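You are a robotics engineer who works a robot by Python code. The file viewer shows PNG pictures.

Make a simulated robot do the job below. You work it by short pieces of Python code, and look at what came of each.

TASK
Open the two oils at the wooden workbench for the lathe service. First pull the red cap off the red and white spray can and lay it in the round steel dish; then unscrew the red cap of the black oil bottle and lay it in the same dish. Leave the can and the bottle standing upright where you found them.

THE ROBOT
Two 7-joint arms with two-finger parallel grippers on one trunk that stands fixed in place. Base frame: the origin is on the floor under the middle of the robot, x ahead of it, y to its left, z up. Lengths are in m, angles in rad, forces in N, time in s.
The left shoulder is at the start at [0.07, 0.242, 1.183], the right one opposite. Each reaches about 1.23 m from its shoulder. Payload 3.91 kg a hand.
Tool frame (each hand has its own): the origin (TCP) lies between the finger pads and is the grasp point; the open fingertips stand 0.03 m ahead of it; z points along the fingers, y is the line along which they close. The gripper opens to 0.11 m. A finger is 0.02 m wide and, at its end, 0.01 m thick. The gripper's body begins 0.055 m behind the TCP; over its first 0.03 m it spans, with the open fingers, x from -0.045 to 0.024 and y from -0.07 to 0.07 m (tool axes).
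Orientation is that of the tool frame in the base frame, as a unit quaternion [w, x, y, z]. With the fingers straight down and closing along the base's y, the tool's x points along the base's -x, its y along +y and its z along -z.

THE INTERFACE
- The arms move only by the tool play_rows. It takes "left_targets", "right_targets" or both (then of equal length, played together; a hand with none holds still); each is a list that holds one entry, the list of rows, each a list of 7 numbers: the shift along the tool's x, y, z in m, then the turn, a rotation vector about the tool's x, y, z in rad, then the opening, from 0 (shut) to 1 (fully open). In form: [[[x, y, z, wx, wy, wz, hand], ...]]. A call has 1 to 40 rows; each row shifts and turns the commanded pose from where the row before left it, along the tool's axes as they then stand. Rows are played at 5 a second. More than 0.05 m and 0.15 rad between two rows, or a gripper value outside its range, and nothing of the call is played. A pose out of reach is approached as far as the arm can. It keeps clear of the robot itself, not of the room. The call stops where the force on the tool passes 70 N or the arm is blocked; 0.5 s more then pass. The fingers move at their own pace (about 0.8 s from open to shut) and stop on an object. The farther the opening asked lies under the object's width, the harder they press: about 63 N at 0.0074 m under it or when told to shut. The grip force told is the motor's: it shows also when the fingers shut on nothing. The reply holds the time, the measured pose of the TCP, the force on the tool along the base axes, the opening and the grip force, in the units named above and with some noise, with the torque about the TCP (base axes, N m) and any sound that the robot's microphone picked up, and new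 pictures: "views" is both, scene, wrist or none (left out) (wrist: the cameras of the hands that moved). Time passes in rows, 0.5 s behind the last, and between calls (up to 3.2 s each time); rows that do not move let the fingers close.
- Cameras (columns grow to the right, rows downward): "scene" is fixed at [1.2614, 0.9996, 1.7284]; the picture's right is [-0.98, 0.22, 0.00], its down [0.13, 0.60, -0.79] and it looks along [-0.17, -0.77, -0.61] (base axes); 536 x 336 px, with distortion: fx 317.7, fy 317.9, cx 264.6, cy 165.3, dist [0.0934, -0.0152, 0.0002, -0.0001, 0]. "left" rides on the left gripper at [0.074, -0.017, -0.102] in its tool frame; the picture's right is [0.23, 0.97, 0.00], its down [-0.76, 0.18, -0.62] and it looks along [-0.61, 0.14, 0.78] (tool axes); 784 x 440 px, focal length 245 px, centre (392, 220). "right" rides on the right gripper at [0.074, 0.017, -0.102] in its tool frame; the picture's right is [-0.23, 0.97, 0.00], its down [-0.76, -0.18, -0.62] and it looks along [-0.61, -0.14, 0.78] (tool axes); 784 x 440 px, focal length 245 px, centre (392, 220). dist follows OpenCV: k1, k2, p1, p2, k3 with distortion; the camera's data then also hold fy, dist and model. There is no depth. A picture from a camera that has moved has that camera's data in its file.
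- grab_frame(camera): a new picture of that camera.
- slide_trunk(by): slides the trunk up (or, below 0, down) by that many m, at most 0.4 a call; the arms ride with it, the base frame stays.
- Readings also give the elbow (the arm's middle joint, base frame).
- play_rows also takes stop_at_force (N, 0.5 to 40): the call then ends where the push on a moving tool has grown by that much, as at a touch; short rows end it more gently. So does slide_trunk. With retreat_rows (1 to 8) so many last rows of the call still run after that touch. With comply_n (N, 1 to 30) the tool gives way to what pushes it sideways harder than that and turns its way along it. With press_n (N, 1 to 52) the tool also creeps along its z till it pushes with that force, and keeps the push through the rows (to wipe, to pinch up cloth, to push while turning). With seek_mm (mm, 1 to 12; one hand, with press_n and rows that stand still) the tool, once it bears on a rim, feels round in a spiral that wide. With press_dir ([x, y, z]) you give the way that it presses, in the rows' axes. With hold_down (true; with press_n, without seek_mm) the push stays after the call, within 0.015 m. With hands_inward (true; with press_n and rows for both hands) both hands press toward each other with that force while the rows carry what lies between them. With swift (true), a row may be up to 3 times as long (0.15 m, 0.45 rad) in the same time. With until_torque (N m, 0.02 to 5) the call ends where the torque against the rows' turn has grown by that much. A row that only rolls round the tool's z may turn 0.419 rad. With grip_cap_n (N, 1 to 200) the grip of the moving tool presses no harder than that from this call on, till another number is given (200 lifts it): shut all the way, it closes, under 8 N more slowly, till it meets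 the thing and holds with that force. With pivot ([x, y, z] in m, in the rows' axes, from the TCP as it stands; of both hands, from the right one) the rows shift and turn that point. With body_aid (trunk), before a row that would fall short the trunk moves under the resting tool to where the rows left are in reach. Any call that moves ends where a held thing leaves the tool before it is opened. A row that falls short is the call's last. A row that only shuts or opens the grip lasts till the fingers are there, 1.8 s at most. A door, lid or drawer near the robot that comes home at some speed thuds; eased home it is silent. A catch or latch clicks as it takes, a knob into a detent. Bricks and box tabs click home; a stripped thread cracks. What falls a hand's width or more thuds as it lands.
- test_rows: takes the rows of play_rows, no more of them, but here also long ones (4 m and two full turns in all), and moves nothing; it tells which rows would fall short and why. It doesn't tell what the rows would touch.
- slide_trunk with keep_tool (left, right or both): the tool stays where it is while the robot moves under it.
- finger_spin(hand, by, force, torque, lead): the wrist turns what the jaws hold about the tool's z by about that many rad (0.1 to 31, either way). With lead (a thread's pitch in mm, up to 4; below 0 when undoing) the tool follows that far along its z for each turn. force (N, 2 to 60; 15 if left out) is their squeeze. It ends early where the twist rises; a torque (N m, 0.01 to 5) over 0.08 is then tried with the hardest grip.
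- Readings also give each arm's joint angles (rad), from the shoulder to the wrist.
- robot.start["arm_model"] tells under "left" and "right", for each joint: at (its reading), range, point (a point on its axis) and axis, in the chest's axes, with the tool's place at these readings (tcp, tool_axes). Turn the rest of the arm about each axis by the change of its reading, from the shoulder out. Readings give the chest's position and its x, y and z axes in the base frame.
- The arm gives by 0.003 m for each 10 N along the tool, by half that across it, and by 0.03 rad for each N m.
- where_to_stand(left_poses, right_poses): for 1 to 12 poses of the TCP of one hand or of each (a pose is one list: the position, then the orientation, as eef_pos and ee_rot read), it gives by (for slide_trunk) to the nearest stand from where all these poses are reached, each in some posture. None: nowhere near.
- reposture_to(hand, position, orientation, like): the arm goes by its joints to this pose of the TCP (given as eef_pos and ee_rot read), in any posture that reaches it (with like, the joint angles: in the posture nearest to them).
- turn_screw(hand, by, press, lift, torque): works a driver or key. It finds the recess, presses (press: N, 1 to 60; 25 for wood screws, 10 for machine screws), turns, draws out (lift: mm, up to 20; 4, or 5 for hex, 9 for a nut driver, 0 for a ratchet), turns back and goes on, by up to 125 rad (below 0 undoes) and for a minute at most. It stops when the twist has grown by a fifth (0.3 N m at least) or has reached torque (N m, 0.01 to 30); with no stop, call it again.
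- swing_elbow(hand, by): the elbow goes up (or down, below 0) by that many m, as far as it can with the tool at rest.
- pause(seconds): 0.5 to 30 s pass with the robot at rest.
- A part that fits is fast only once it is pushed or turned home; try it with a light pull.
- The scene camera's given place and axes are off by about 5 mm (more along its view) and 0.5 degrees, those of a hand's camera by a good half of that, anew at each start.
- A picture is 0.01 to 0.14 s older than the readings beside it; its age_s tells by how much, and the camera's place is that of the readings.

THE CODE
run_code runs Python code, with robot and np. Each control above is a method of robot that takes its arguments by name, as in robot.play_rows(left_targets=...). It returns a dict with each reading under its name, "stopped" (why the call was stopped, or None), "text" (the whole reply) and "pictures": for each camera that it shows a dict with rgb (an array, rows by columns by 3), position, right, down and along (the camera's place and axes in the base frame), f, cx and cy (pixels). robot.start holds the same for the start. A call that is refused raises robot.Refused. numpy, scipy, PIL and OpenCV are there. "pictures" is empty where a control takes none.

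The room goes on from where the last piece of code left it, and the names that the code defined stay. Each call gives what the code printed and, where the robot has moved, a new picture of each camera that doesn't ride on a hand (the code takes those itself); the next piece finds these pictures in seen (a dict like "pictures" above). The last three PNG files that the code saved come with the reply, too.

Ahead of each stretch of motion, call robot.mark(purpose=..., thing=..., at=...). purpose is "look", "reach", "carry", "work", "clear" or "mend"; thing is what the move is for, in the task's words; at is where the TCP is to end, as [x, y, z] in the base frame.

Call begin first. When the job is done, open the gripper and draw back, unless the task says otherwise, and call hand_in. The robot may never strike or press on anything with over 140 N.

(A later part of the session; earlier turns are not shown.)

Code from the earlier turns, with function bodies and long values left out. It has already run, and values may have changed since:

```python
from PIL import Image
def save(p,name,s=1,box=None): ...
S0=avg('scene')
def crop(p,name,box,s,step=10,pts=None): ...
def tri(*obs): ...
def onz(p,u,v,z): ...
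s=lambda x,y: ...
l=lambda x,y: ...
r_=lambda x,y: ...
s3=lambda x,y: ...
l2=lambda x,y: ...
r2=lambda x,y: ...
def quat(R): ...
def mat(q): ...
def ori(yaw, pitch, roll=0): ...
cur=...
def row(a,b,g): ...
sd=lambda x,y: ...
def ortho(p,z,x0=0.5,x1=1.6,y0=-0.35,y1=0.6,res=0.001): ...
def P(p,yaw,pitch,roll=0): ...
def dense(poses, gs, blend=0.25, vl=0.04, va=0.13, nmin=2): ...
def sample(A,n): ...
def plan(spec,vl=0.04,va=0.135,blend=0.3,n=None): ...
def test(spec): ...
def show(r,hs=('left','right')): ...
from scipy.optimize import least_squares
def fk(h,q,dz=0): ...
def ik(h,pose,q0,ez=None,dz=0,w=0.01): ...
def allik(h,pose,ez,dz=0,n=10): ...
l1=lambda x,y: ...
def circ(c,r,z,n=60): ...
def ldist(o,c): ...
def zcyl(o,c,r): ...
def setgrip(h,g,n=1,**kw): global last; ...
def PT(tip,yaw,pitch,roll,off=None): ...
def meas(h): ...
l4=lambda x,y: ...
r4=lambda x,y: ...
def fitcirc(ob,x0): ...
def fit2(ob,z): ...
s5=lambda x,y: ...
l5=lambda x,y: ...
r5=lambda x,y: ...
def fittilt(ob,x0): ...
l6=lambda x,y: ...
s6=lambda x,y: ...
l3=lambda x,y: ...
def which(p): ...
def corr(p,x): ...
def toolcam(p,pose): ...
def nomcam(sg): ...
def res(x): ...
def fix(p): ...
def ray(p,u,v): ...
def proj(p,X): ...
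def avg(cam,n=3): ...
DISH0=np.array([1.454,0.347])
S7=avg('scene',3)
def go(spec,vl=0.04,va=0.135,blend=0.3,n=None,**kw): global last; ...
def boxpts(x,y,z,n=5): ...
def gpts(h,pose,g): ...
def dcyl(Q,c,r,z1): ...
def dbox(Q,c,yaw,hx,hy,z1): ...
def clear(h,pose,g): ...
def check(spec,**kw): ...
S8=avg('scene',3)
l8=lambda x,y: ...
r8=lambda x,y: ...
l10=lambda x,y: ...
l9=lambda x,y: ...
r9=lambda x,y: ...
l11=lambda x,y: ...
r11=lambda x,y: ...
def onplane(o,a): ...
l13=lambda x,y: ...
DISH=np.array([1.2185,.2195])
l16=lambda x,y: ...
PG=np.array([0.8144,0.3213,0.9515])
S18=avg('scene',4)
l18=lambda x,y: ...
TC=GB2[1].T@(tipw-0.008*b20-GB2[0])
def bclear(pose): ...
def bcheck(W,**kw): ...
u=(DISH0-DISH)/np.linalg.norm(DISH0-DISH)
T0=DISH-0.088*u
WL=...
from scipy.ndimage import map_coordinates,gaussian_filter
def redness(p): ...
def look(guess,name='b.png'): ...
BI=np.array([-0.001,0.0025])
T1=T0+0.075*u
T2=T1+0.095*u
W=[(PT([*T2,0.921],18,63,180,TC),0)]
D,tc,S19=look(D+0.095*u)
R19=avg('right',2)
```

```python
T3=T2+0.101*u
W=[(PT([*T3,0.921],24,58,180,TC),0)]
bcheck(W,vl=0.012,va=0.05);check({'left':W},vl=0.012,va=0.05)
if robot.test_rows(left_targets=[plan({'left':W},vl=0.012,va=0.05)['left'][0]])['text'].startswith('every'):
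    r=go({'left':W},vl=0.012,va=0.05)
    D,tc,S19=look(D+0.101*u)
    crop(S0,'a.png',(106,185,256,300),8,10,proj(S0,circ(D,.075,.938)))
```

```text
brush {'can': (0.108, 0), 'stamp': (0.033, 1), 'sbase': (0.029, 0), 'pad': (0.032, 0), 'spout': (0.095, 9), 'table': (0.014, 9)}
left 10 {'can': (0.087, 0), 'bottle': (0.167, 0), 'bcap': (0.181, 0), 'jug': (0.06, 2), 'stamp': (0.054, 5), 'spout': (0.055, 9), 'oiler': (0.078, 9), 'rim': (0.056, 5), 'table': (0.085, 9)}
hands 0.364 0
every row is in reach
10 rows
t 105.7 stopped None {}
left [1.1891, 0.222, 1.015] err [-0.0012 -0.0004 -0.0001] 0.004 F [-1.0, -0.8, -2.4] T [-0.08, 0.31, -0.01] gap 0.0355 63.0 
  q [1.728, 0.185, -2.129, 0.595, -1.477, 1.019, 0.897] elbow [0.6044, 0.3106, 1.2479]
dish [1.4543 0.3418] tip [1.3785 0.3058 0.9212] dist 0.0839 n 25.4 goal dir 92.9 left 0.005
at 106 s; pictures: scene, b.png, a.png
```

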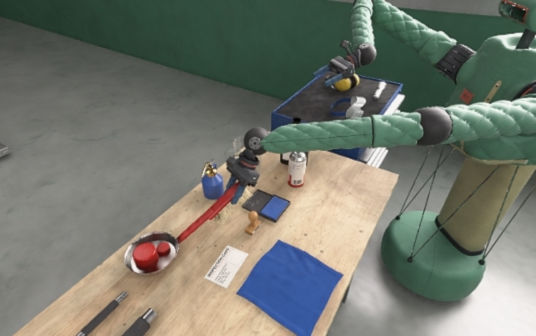

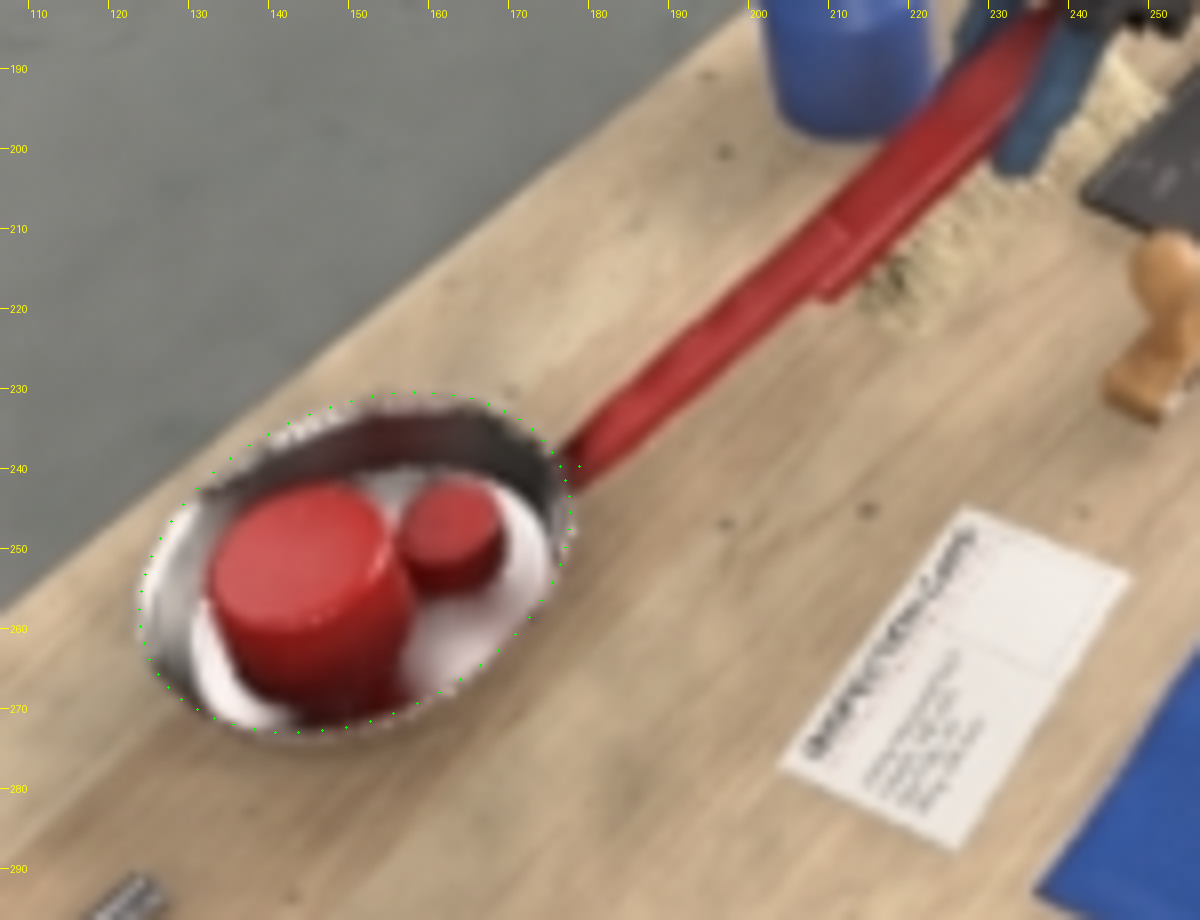

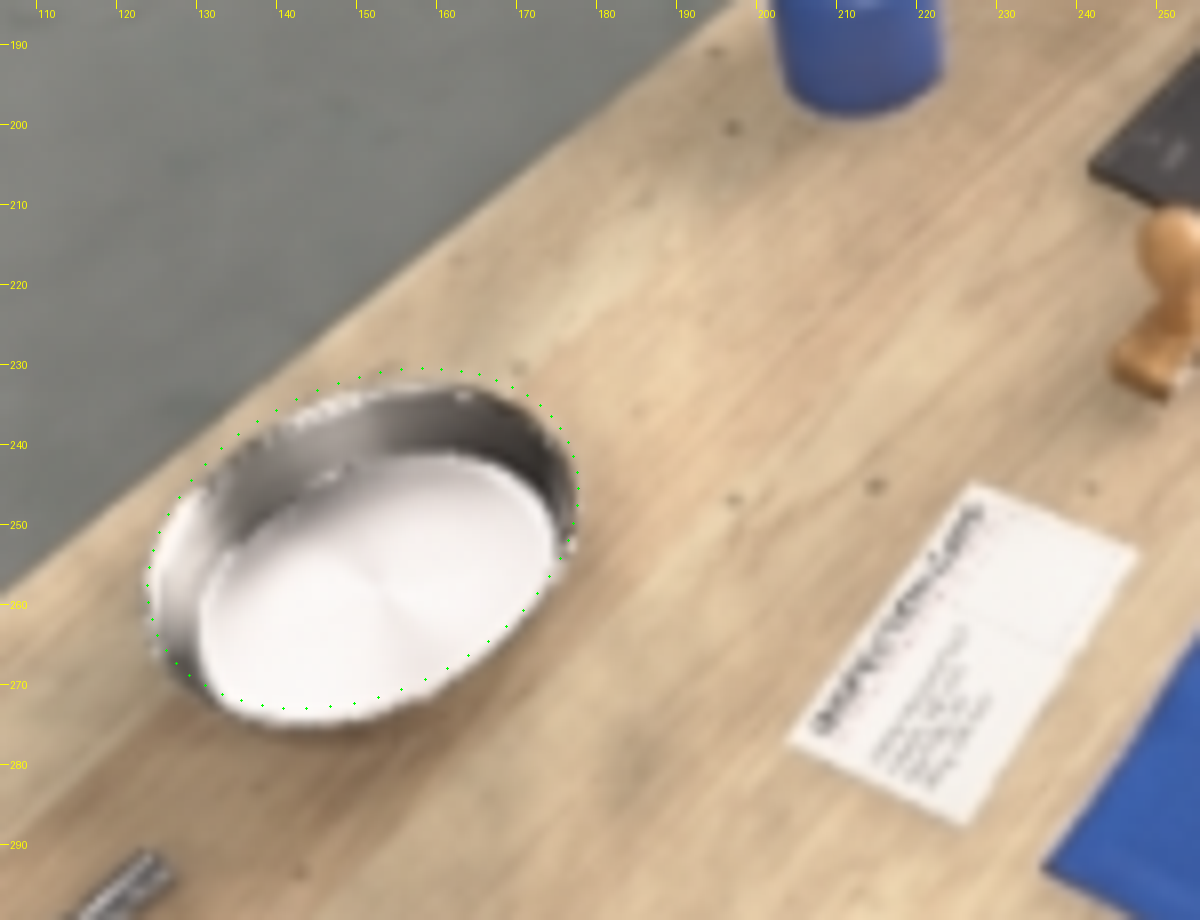

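```python
GF=np.array([0.775,0.1095,0.951])
W=[(PT([*(T3-0.03*u),0.93],24,58,180,TC),0),(P([1.08,0.215,1.12],22,45,180),0),(P([0.86,0.215,1.115],26,31,180),0),(P(GF+[0,0.012,0.075],38,30,180),0),(P(GF+[0,0,0.03],39.4,30,180),0),(P(GF+[0,0,0.007],39.4,30,180),0)]
bcheck(W);check({'left':W})
```

```text
brush {'can': (0.045, 7), 'stamp': (0.029, 2), 'sbase': (0.052, 1), 'pad': (0.063, 0), 'spout': (0.073, 3), 'table': (0.005, 16)}
left 17 {'can': (0.041, 7), 'bottle': (0.073, 16), 'bcap': (0.108, 16), 'jug': (0.062, 1), 'stamp': (0.059, 0), 'spout': (0.065, 0), 'oiler': (0.087, 0), 'rim': (0.064, 0), 'table': (0.035, 16)}
hands 0.13 14
every row is in reach
at 106 s; pictures: scene
```

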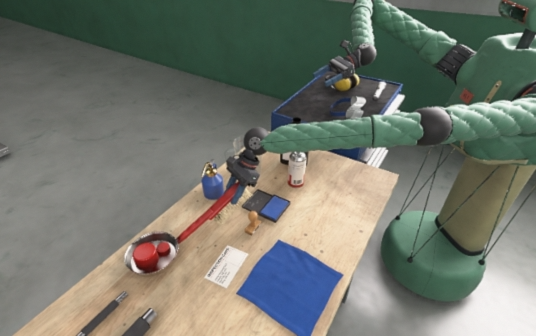

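```python
robot.mark(purpose='carry',thing='wire brush, back to its place',at=GF.tolist())
W[-1]=(P(GF+[0,0,0.009],39.4,30,180),0)
r=go({'left':W},vl=0.032)
if not r['stopped']:
    r=go({'left':[(P(GF+[0,0,-0.002],39.4,30,180),0)]},n=4,stop_at_force=3)
S20=avg('scene',3);R20=avg('right',2)
crop(S20,'b.png',(250,100,420,230),7);save(R20,'c.png',2)
```

```text
21 rows
t 110.5 stopped None {}
left [0.7746, 0.1088, 0.9592] err [-0.0004 -0.0007 -0.0008] 0.006 F [-0.3, -0.1, -3.3] T [-0.07, 0.12, 0.02] gap 0.0355 62.9 
  q [1.909, 0.391, -2.21, 1.993, -2.281, 1.698, 2.368] elbow [0.5597, 0.422, 1.3315]
4 rows
t 111.9 stopped stopped in row 4 (left hand): the force on the tool changed by as much as was asked; the commanded pose now lies on the row's line, as far along as the tool got {}
left [0.7773, 0.1095, 0.952] err [0.0023 0.     0.003 ] 0.003 F [-1.0, 0.3, -2.5] T [-0.08, 0.16, 0.01] gap 0.0355 63.5 
  q [1.899, 0.389, -2.213, 1.99, -2.292, 1.7, 2.374] elbow [0.5607, 0.4203, 1.3243]
at 112 s; pictures: scene, b.png, c.png
```

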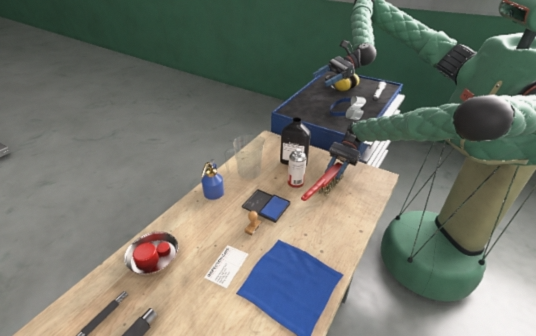

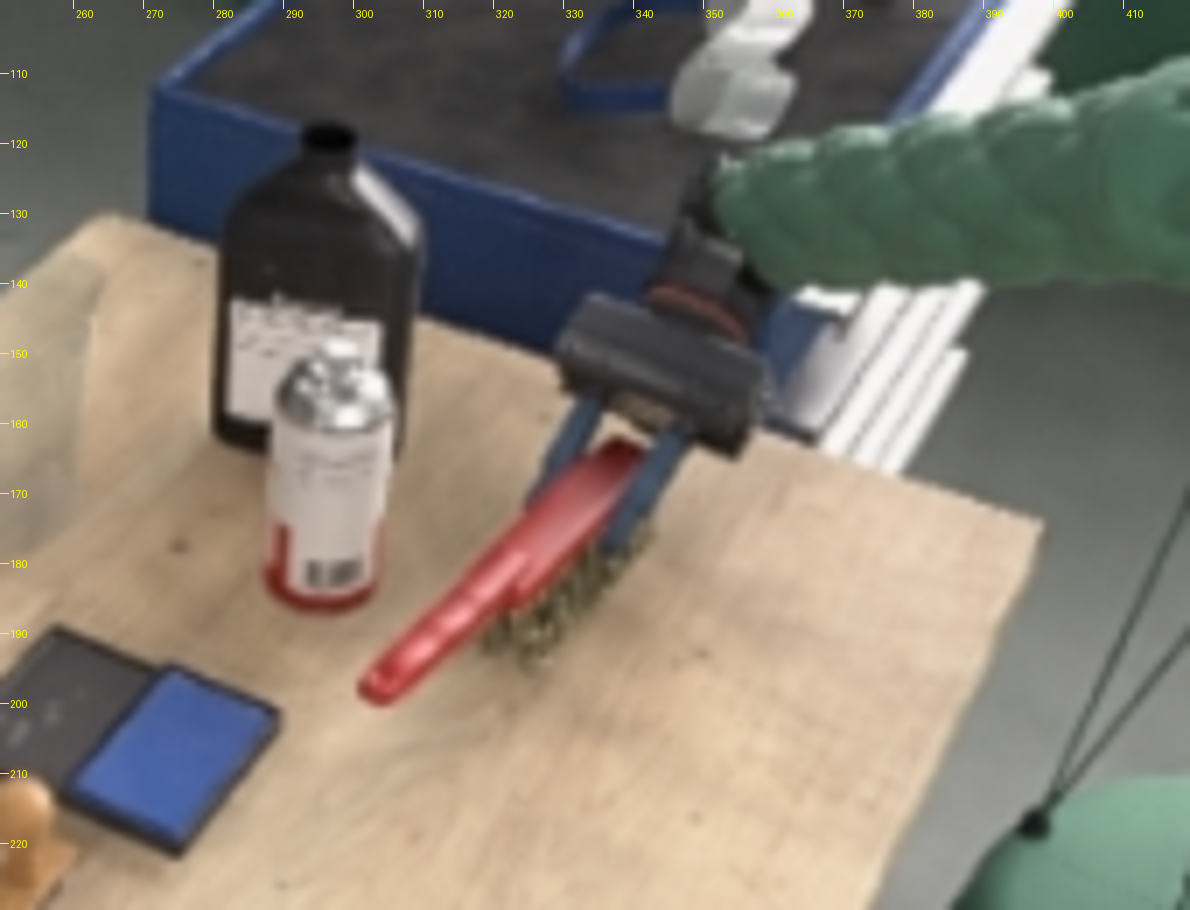

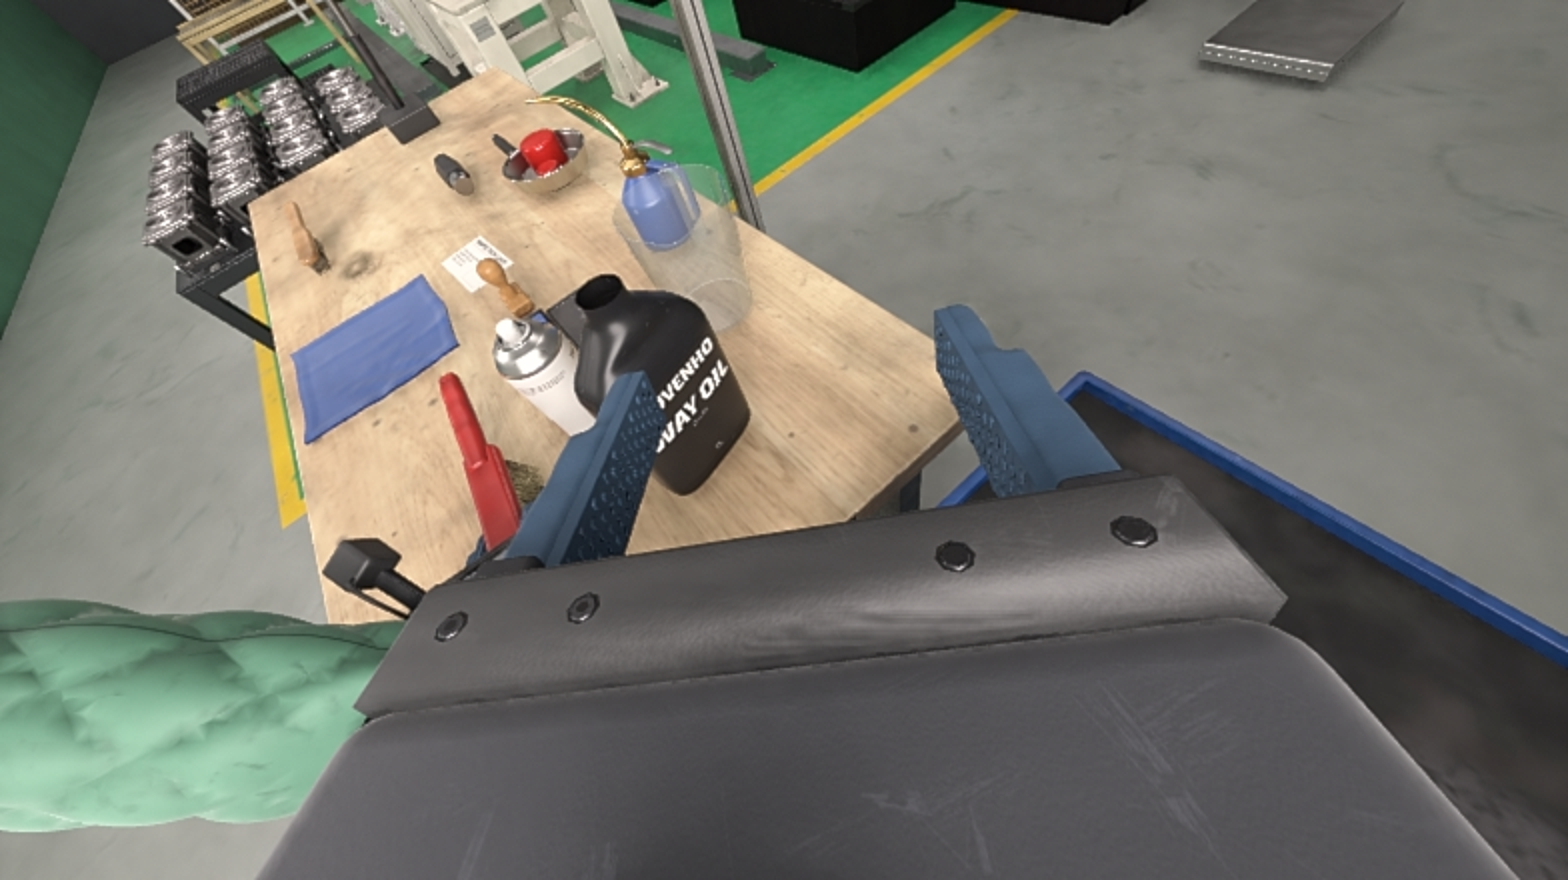

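```python
cur['left']=P([0.775,0.1095,0.952],39.4,30,180)
W=[(P([0.77,0.108,1.03],39.4,30,180),.7),(P([0.75,0.26,1.19],10,40,180),1)]
robot.mark(purpose='clear',thing='wire brush',at=W[-1][0][0].tolist())
setgrip('left',.6)
r=go({'left':W})
S21=avg('scene',5);L21=avg('left',2)
save(S21,'a.png',3);save(L21,'b.png',2)
d=np.abs(S21['rgb'].astype(int)-S0['rgb']).max(2);Image.fromarray(np.clip(d*3,0,255).astype(np.uint8)).resize((1608,1008)).save('c.png')
```

```text
t 113.0 stopped None {}
left [0.7748, 0.1087, 0.9512] err [-0.0002 -0.0008 -0.0008] 0.001 F [0.9, 0.2, 0.3] T [-0.01, 0.03, -0.01] gap 0.0655 0.0 
  q [1.897, 0.389, -2.213, 1.99, -2.292, 1.7, 2.374] elbow [0.5621, 0.4195, 1.3233]
10 rows
t 116.1 stopped None {}
left [0.7498, 0.2606, 1.1891] err [-0.0002  0.0006 -0.0009] 0.006 F [1.1, 0.8, -0.5] T [0.01, 0.01, 0.01] gap 0.1076 0.0 
  q [2.311, 0.932, -2.152, 2.194, -2.108, 1.215, 1.541] elbow [0.343, 0.6608, 1.4049]
at 116 s; pictures: scene, a.png, b.png, c.png
```

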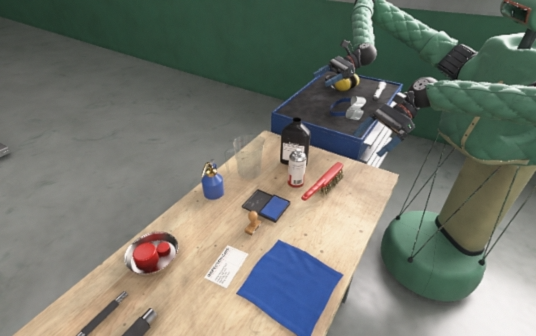

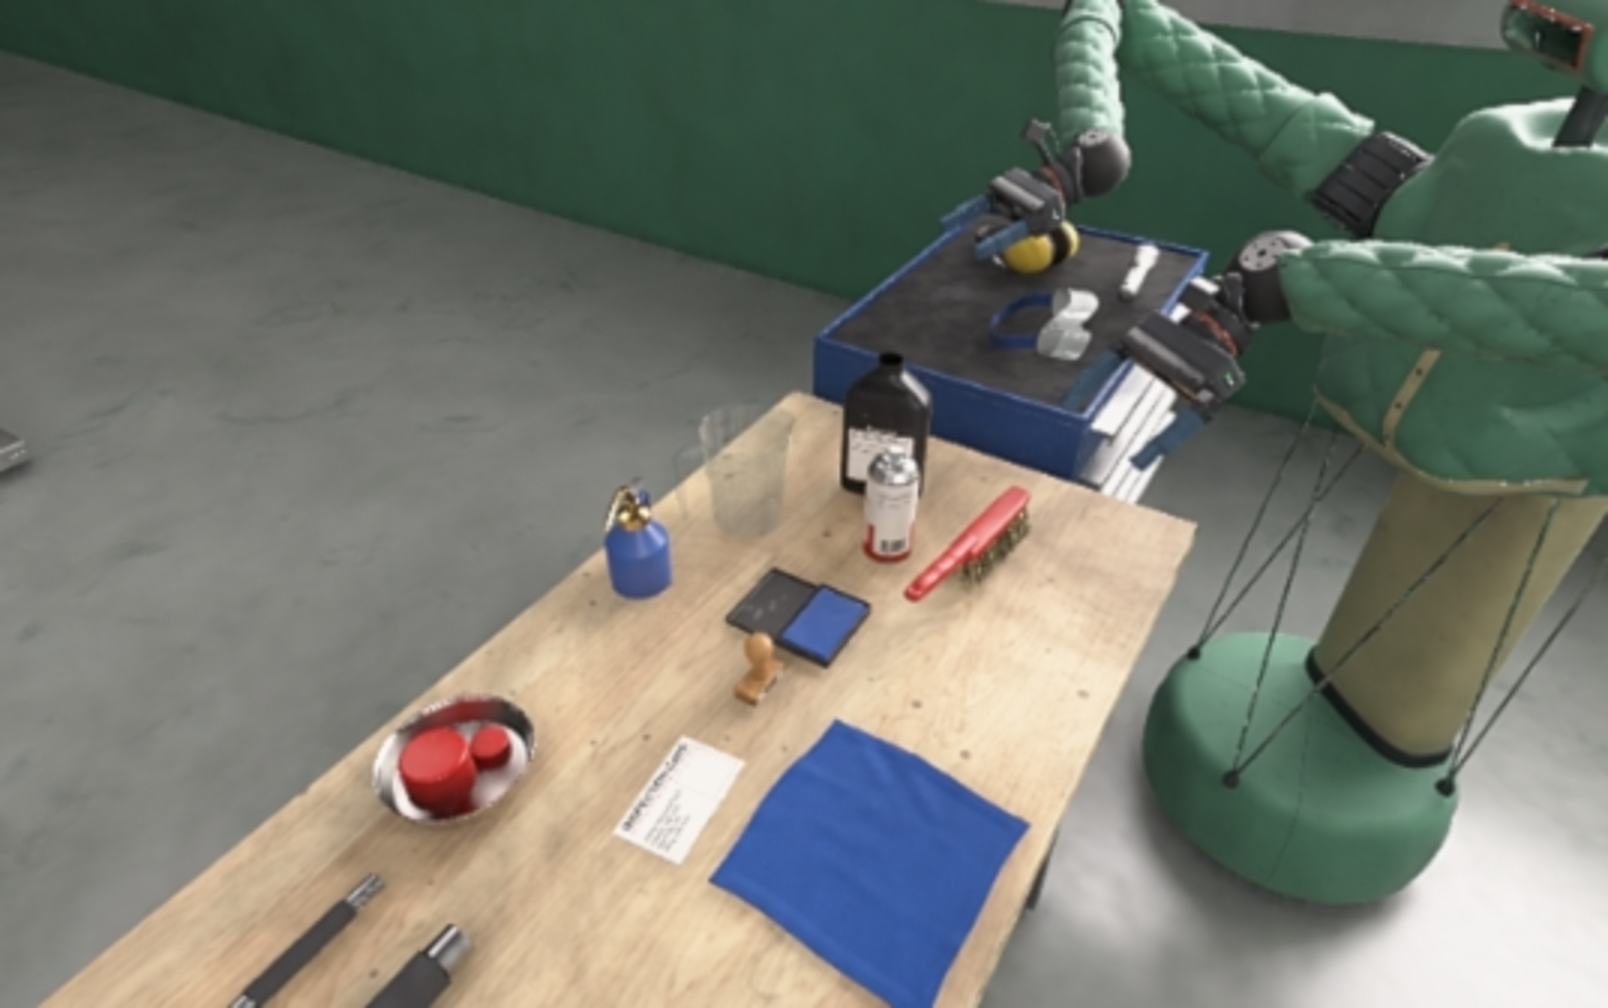

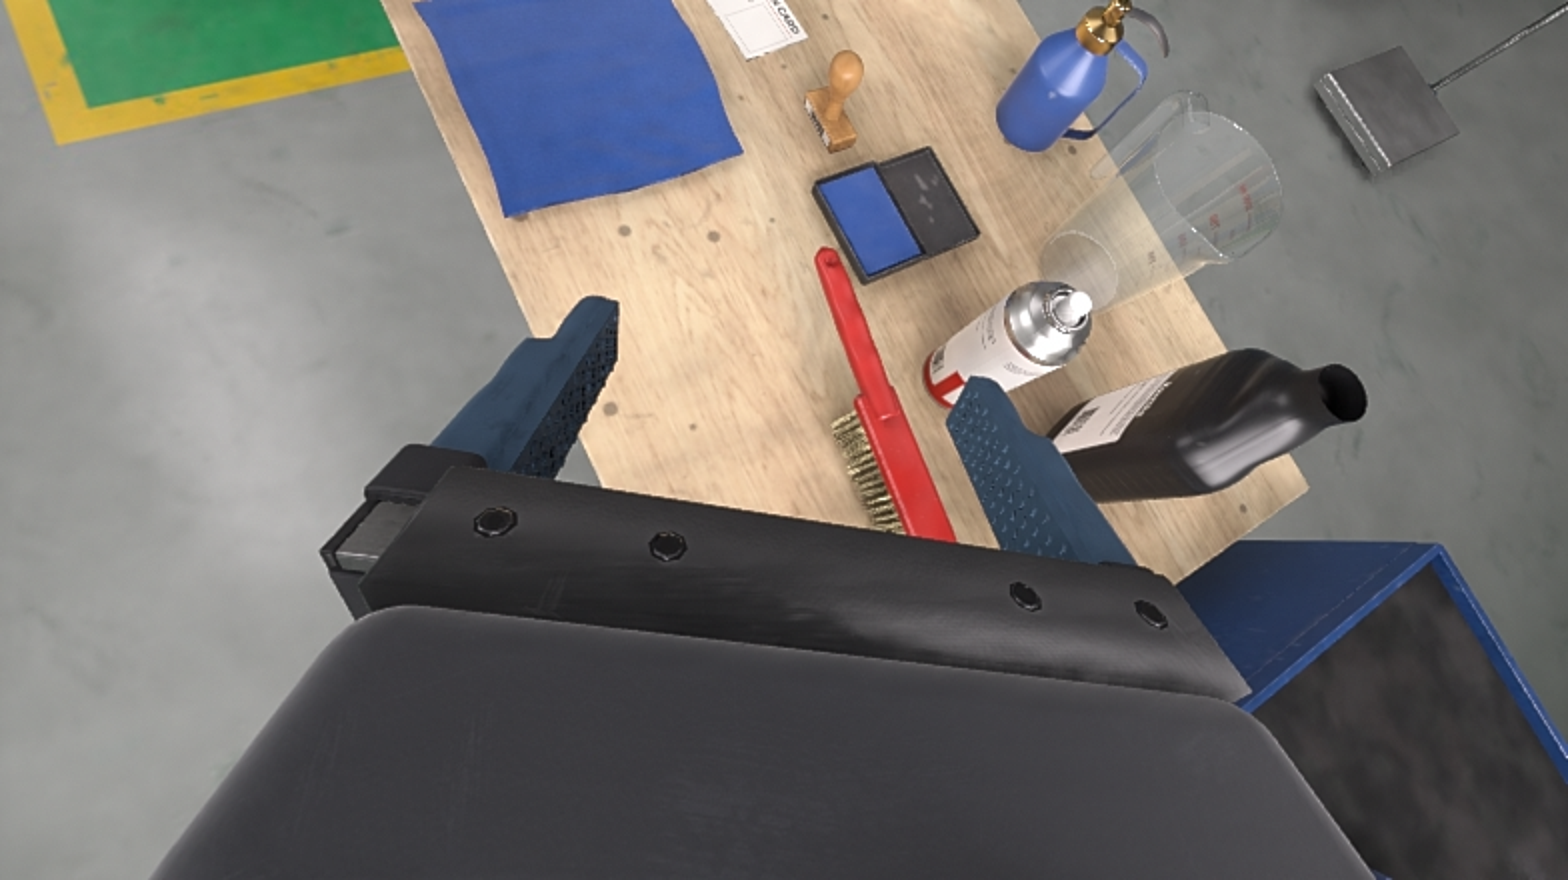

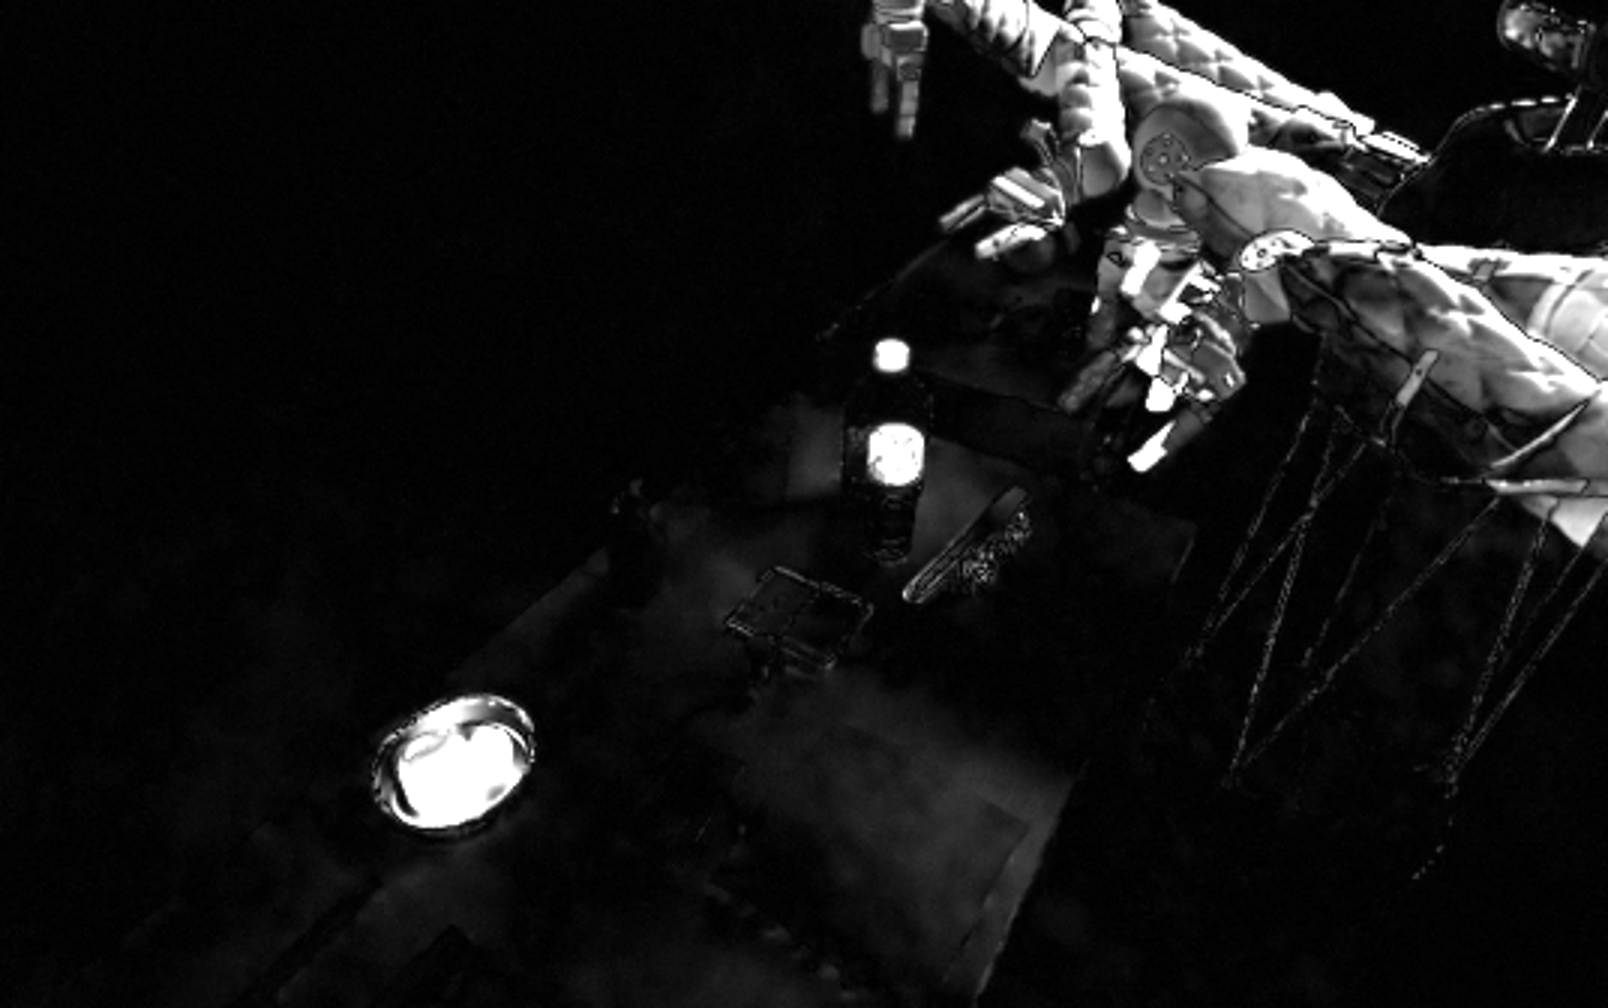

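```python
def shift(A,B,box):
    a=gaussian_filter(A['rgb'][...,0].astype(float),.7);b=gaussian_filter(B['rgb'][...,0].astype(float),.7)
    V,U=np.mgrid[box[1]:box[3],box[0]:box[2]]
    return least_squares(lambda x:(map_coordinates(b,[V+x[1],U+x[0]],order=3)*x[2]-a[V,U]).ravel(),[0.05,0.05,1]).x[:2].round(2)
for n,S in [('S7',S7),('S8',S8),('S18',S18),('S20',S20),('S21',S21)]:
    print(n,'pad',shift(S0,S,(264,192,294,226)),'stamp',shift(S0,S,(243,220,262,238)),'oiler',shift(S0,S,(198,158,226,190)),'can',shift(S0,S,(284,168,306,190)))
```

```text
S7 pad [-0.07  0.02] stamp [-0.28 -0.19] oiler [ 0.01 -0.03] can [-0.06  0.04]
S8 pad [ 0.05 -0.02] stamp [-0.25 -0.14] oiler [ 0.04 -0.07] can [-0.47  0.09]
S18 pad [-0.04  0.03] stamp [-0.16 -0.16] oiler [ 0.01 -0.03] can [-0.06  0.21]
S20 pad [-0.08  0.08] stamp [0.14 0.05] oiler [0. 0.] can [-0.11  0.26]
S21 pad [-0.13  0.16] stamp [0.2  0.06] oiler [0.01 0.  ] can [0.   0.18]
at 116 s; pictures: none, as the robot has not moved
```

Request:
hand_in()

```text
Handed in.
```

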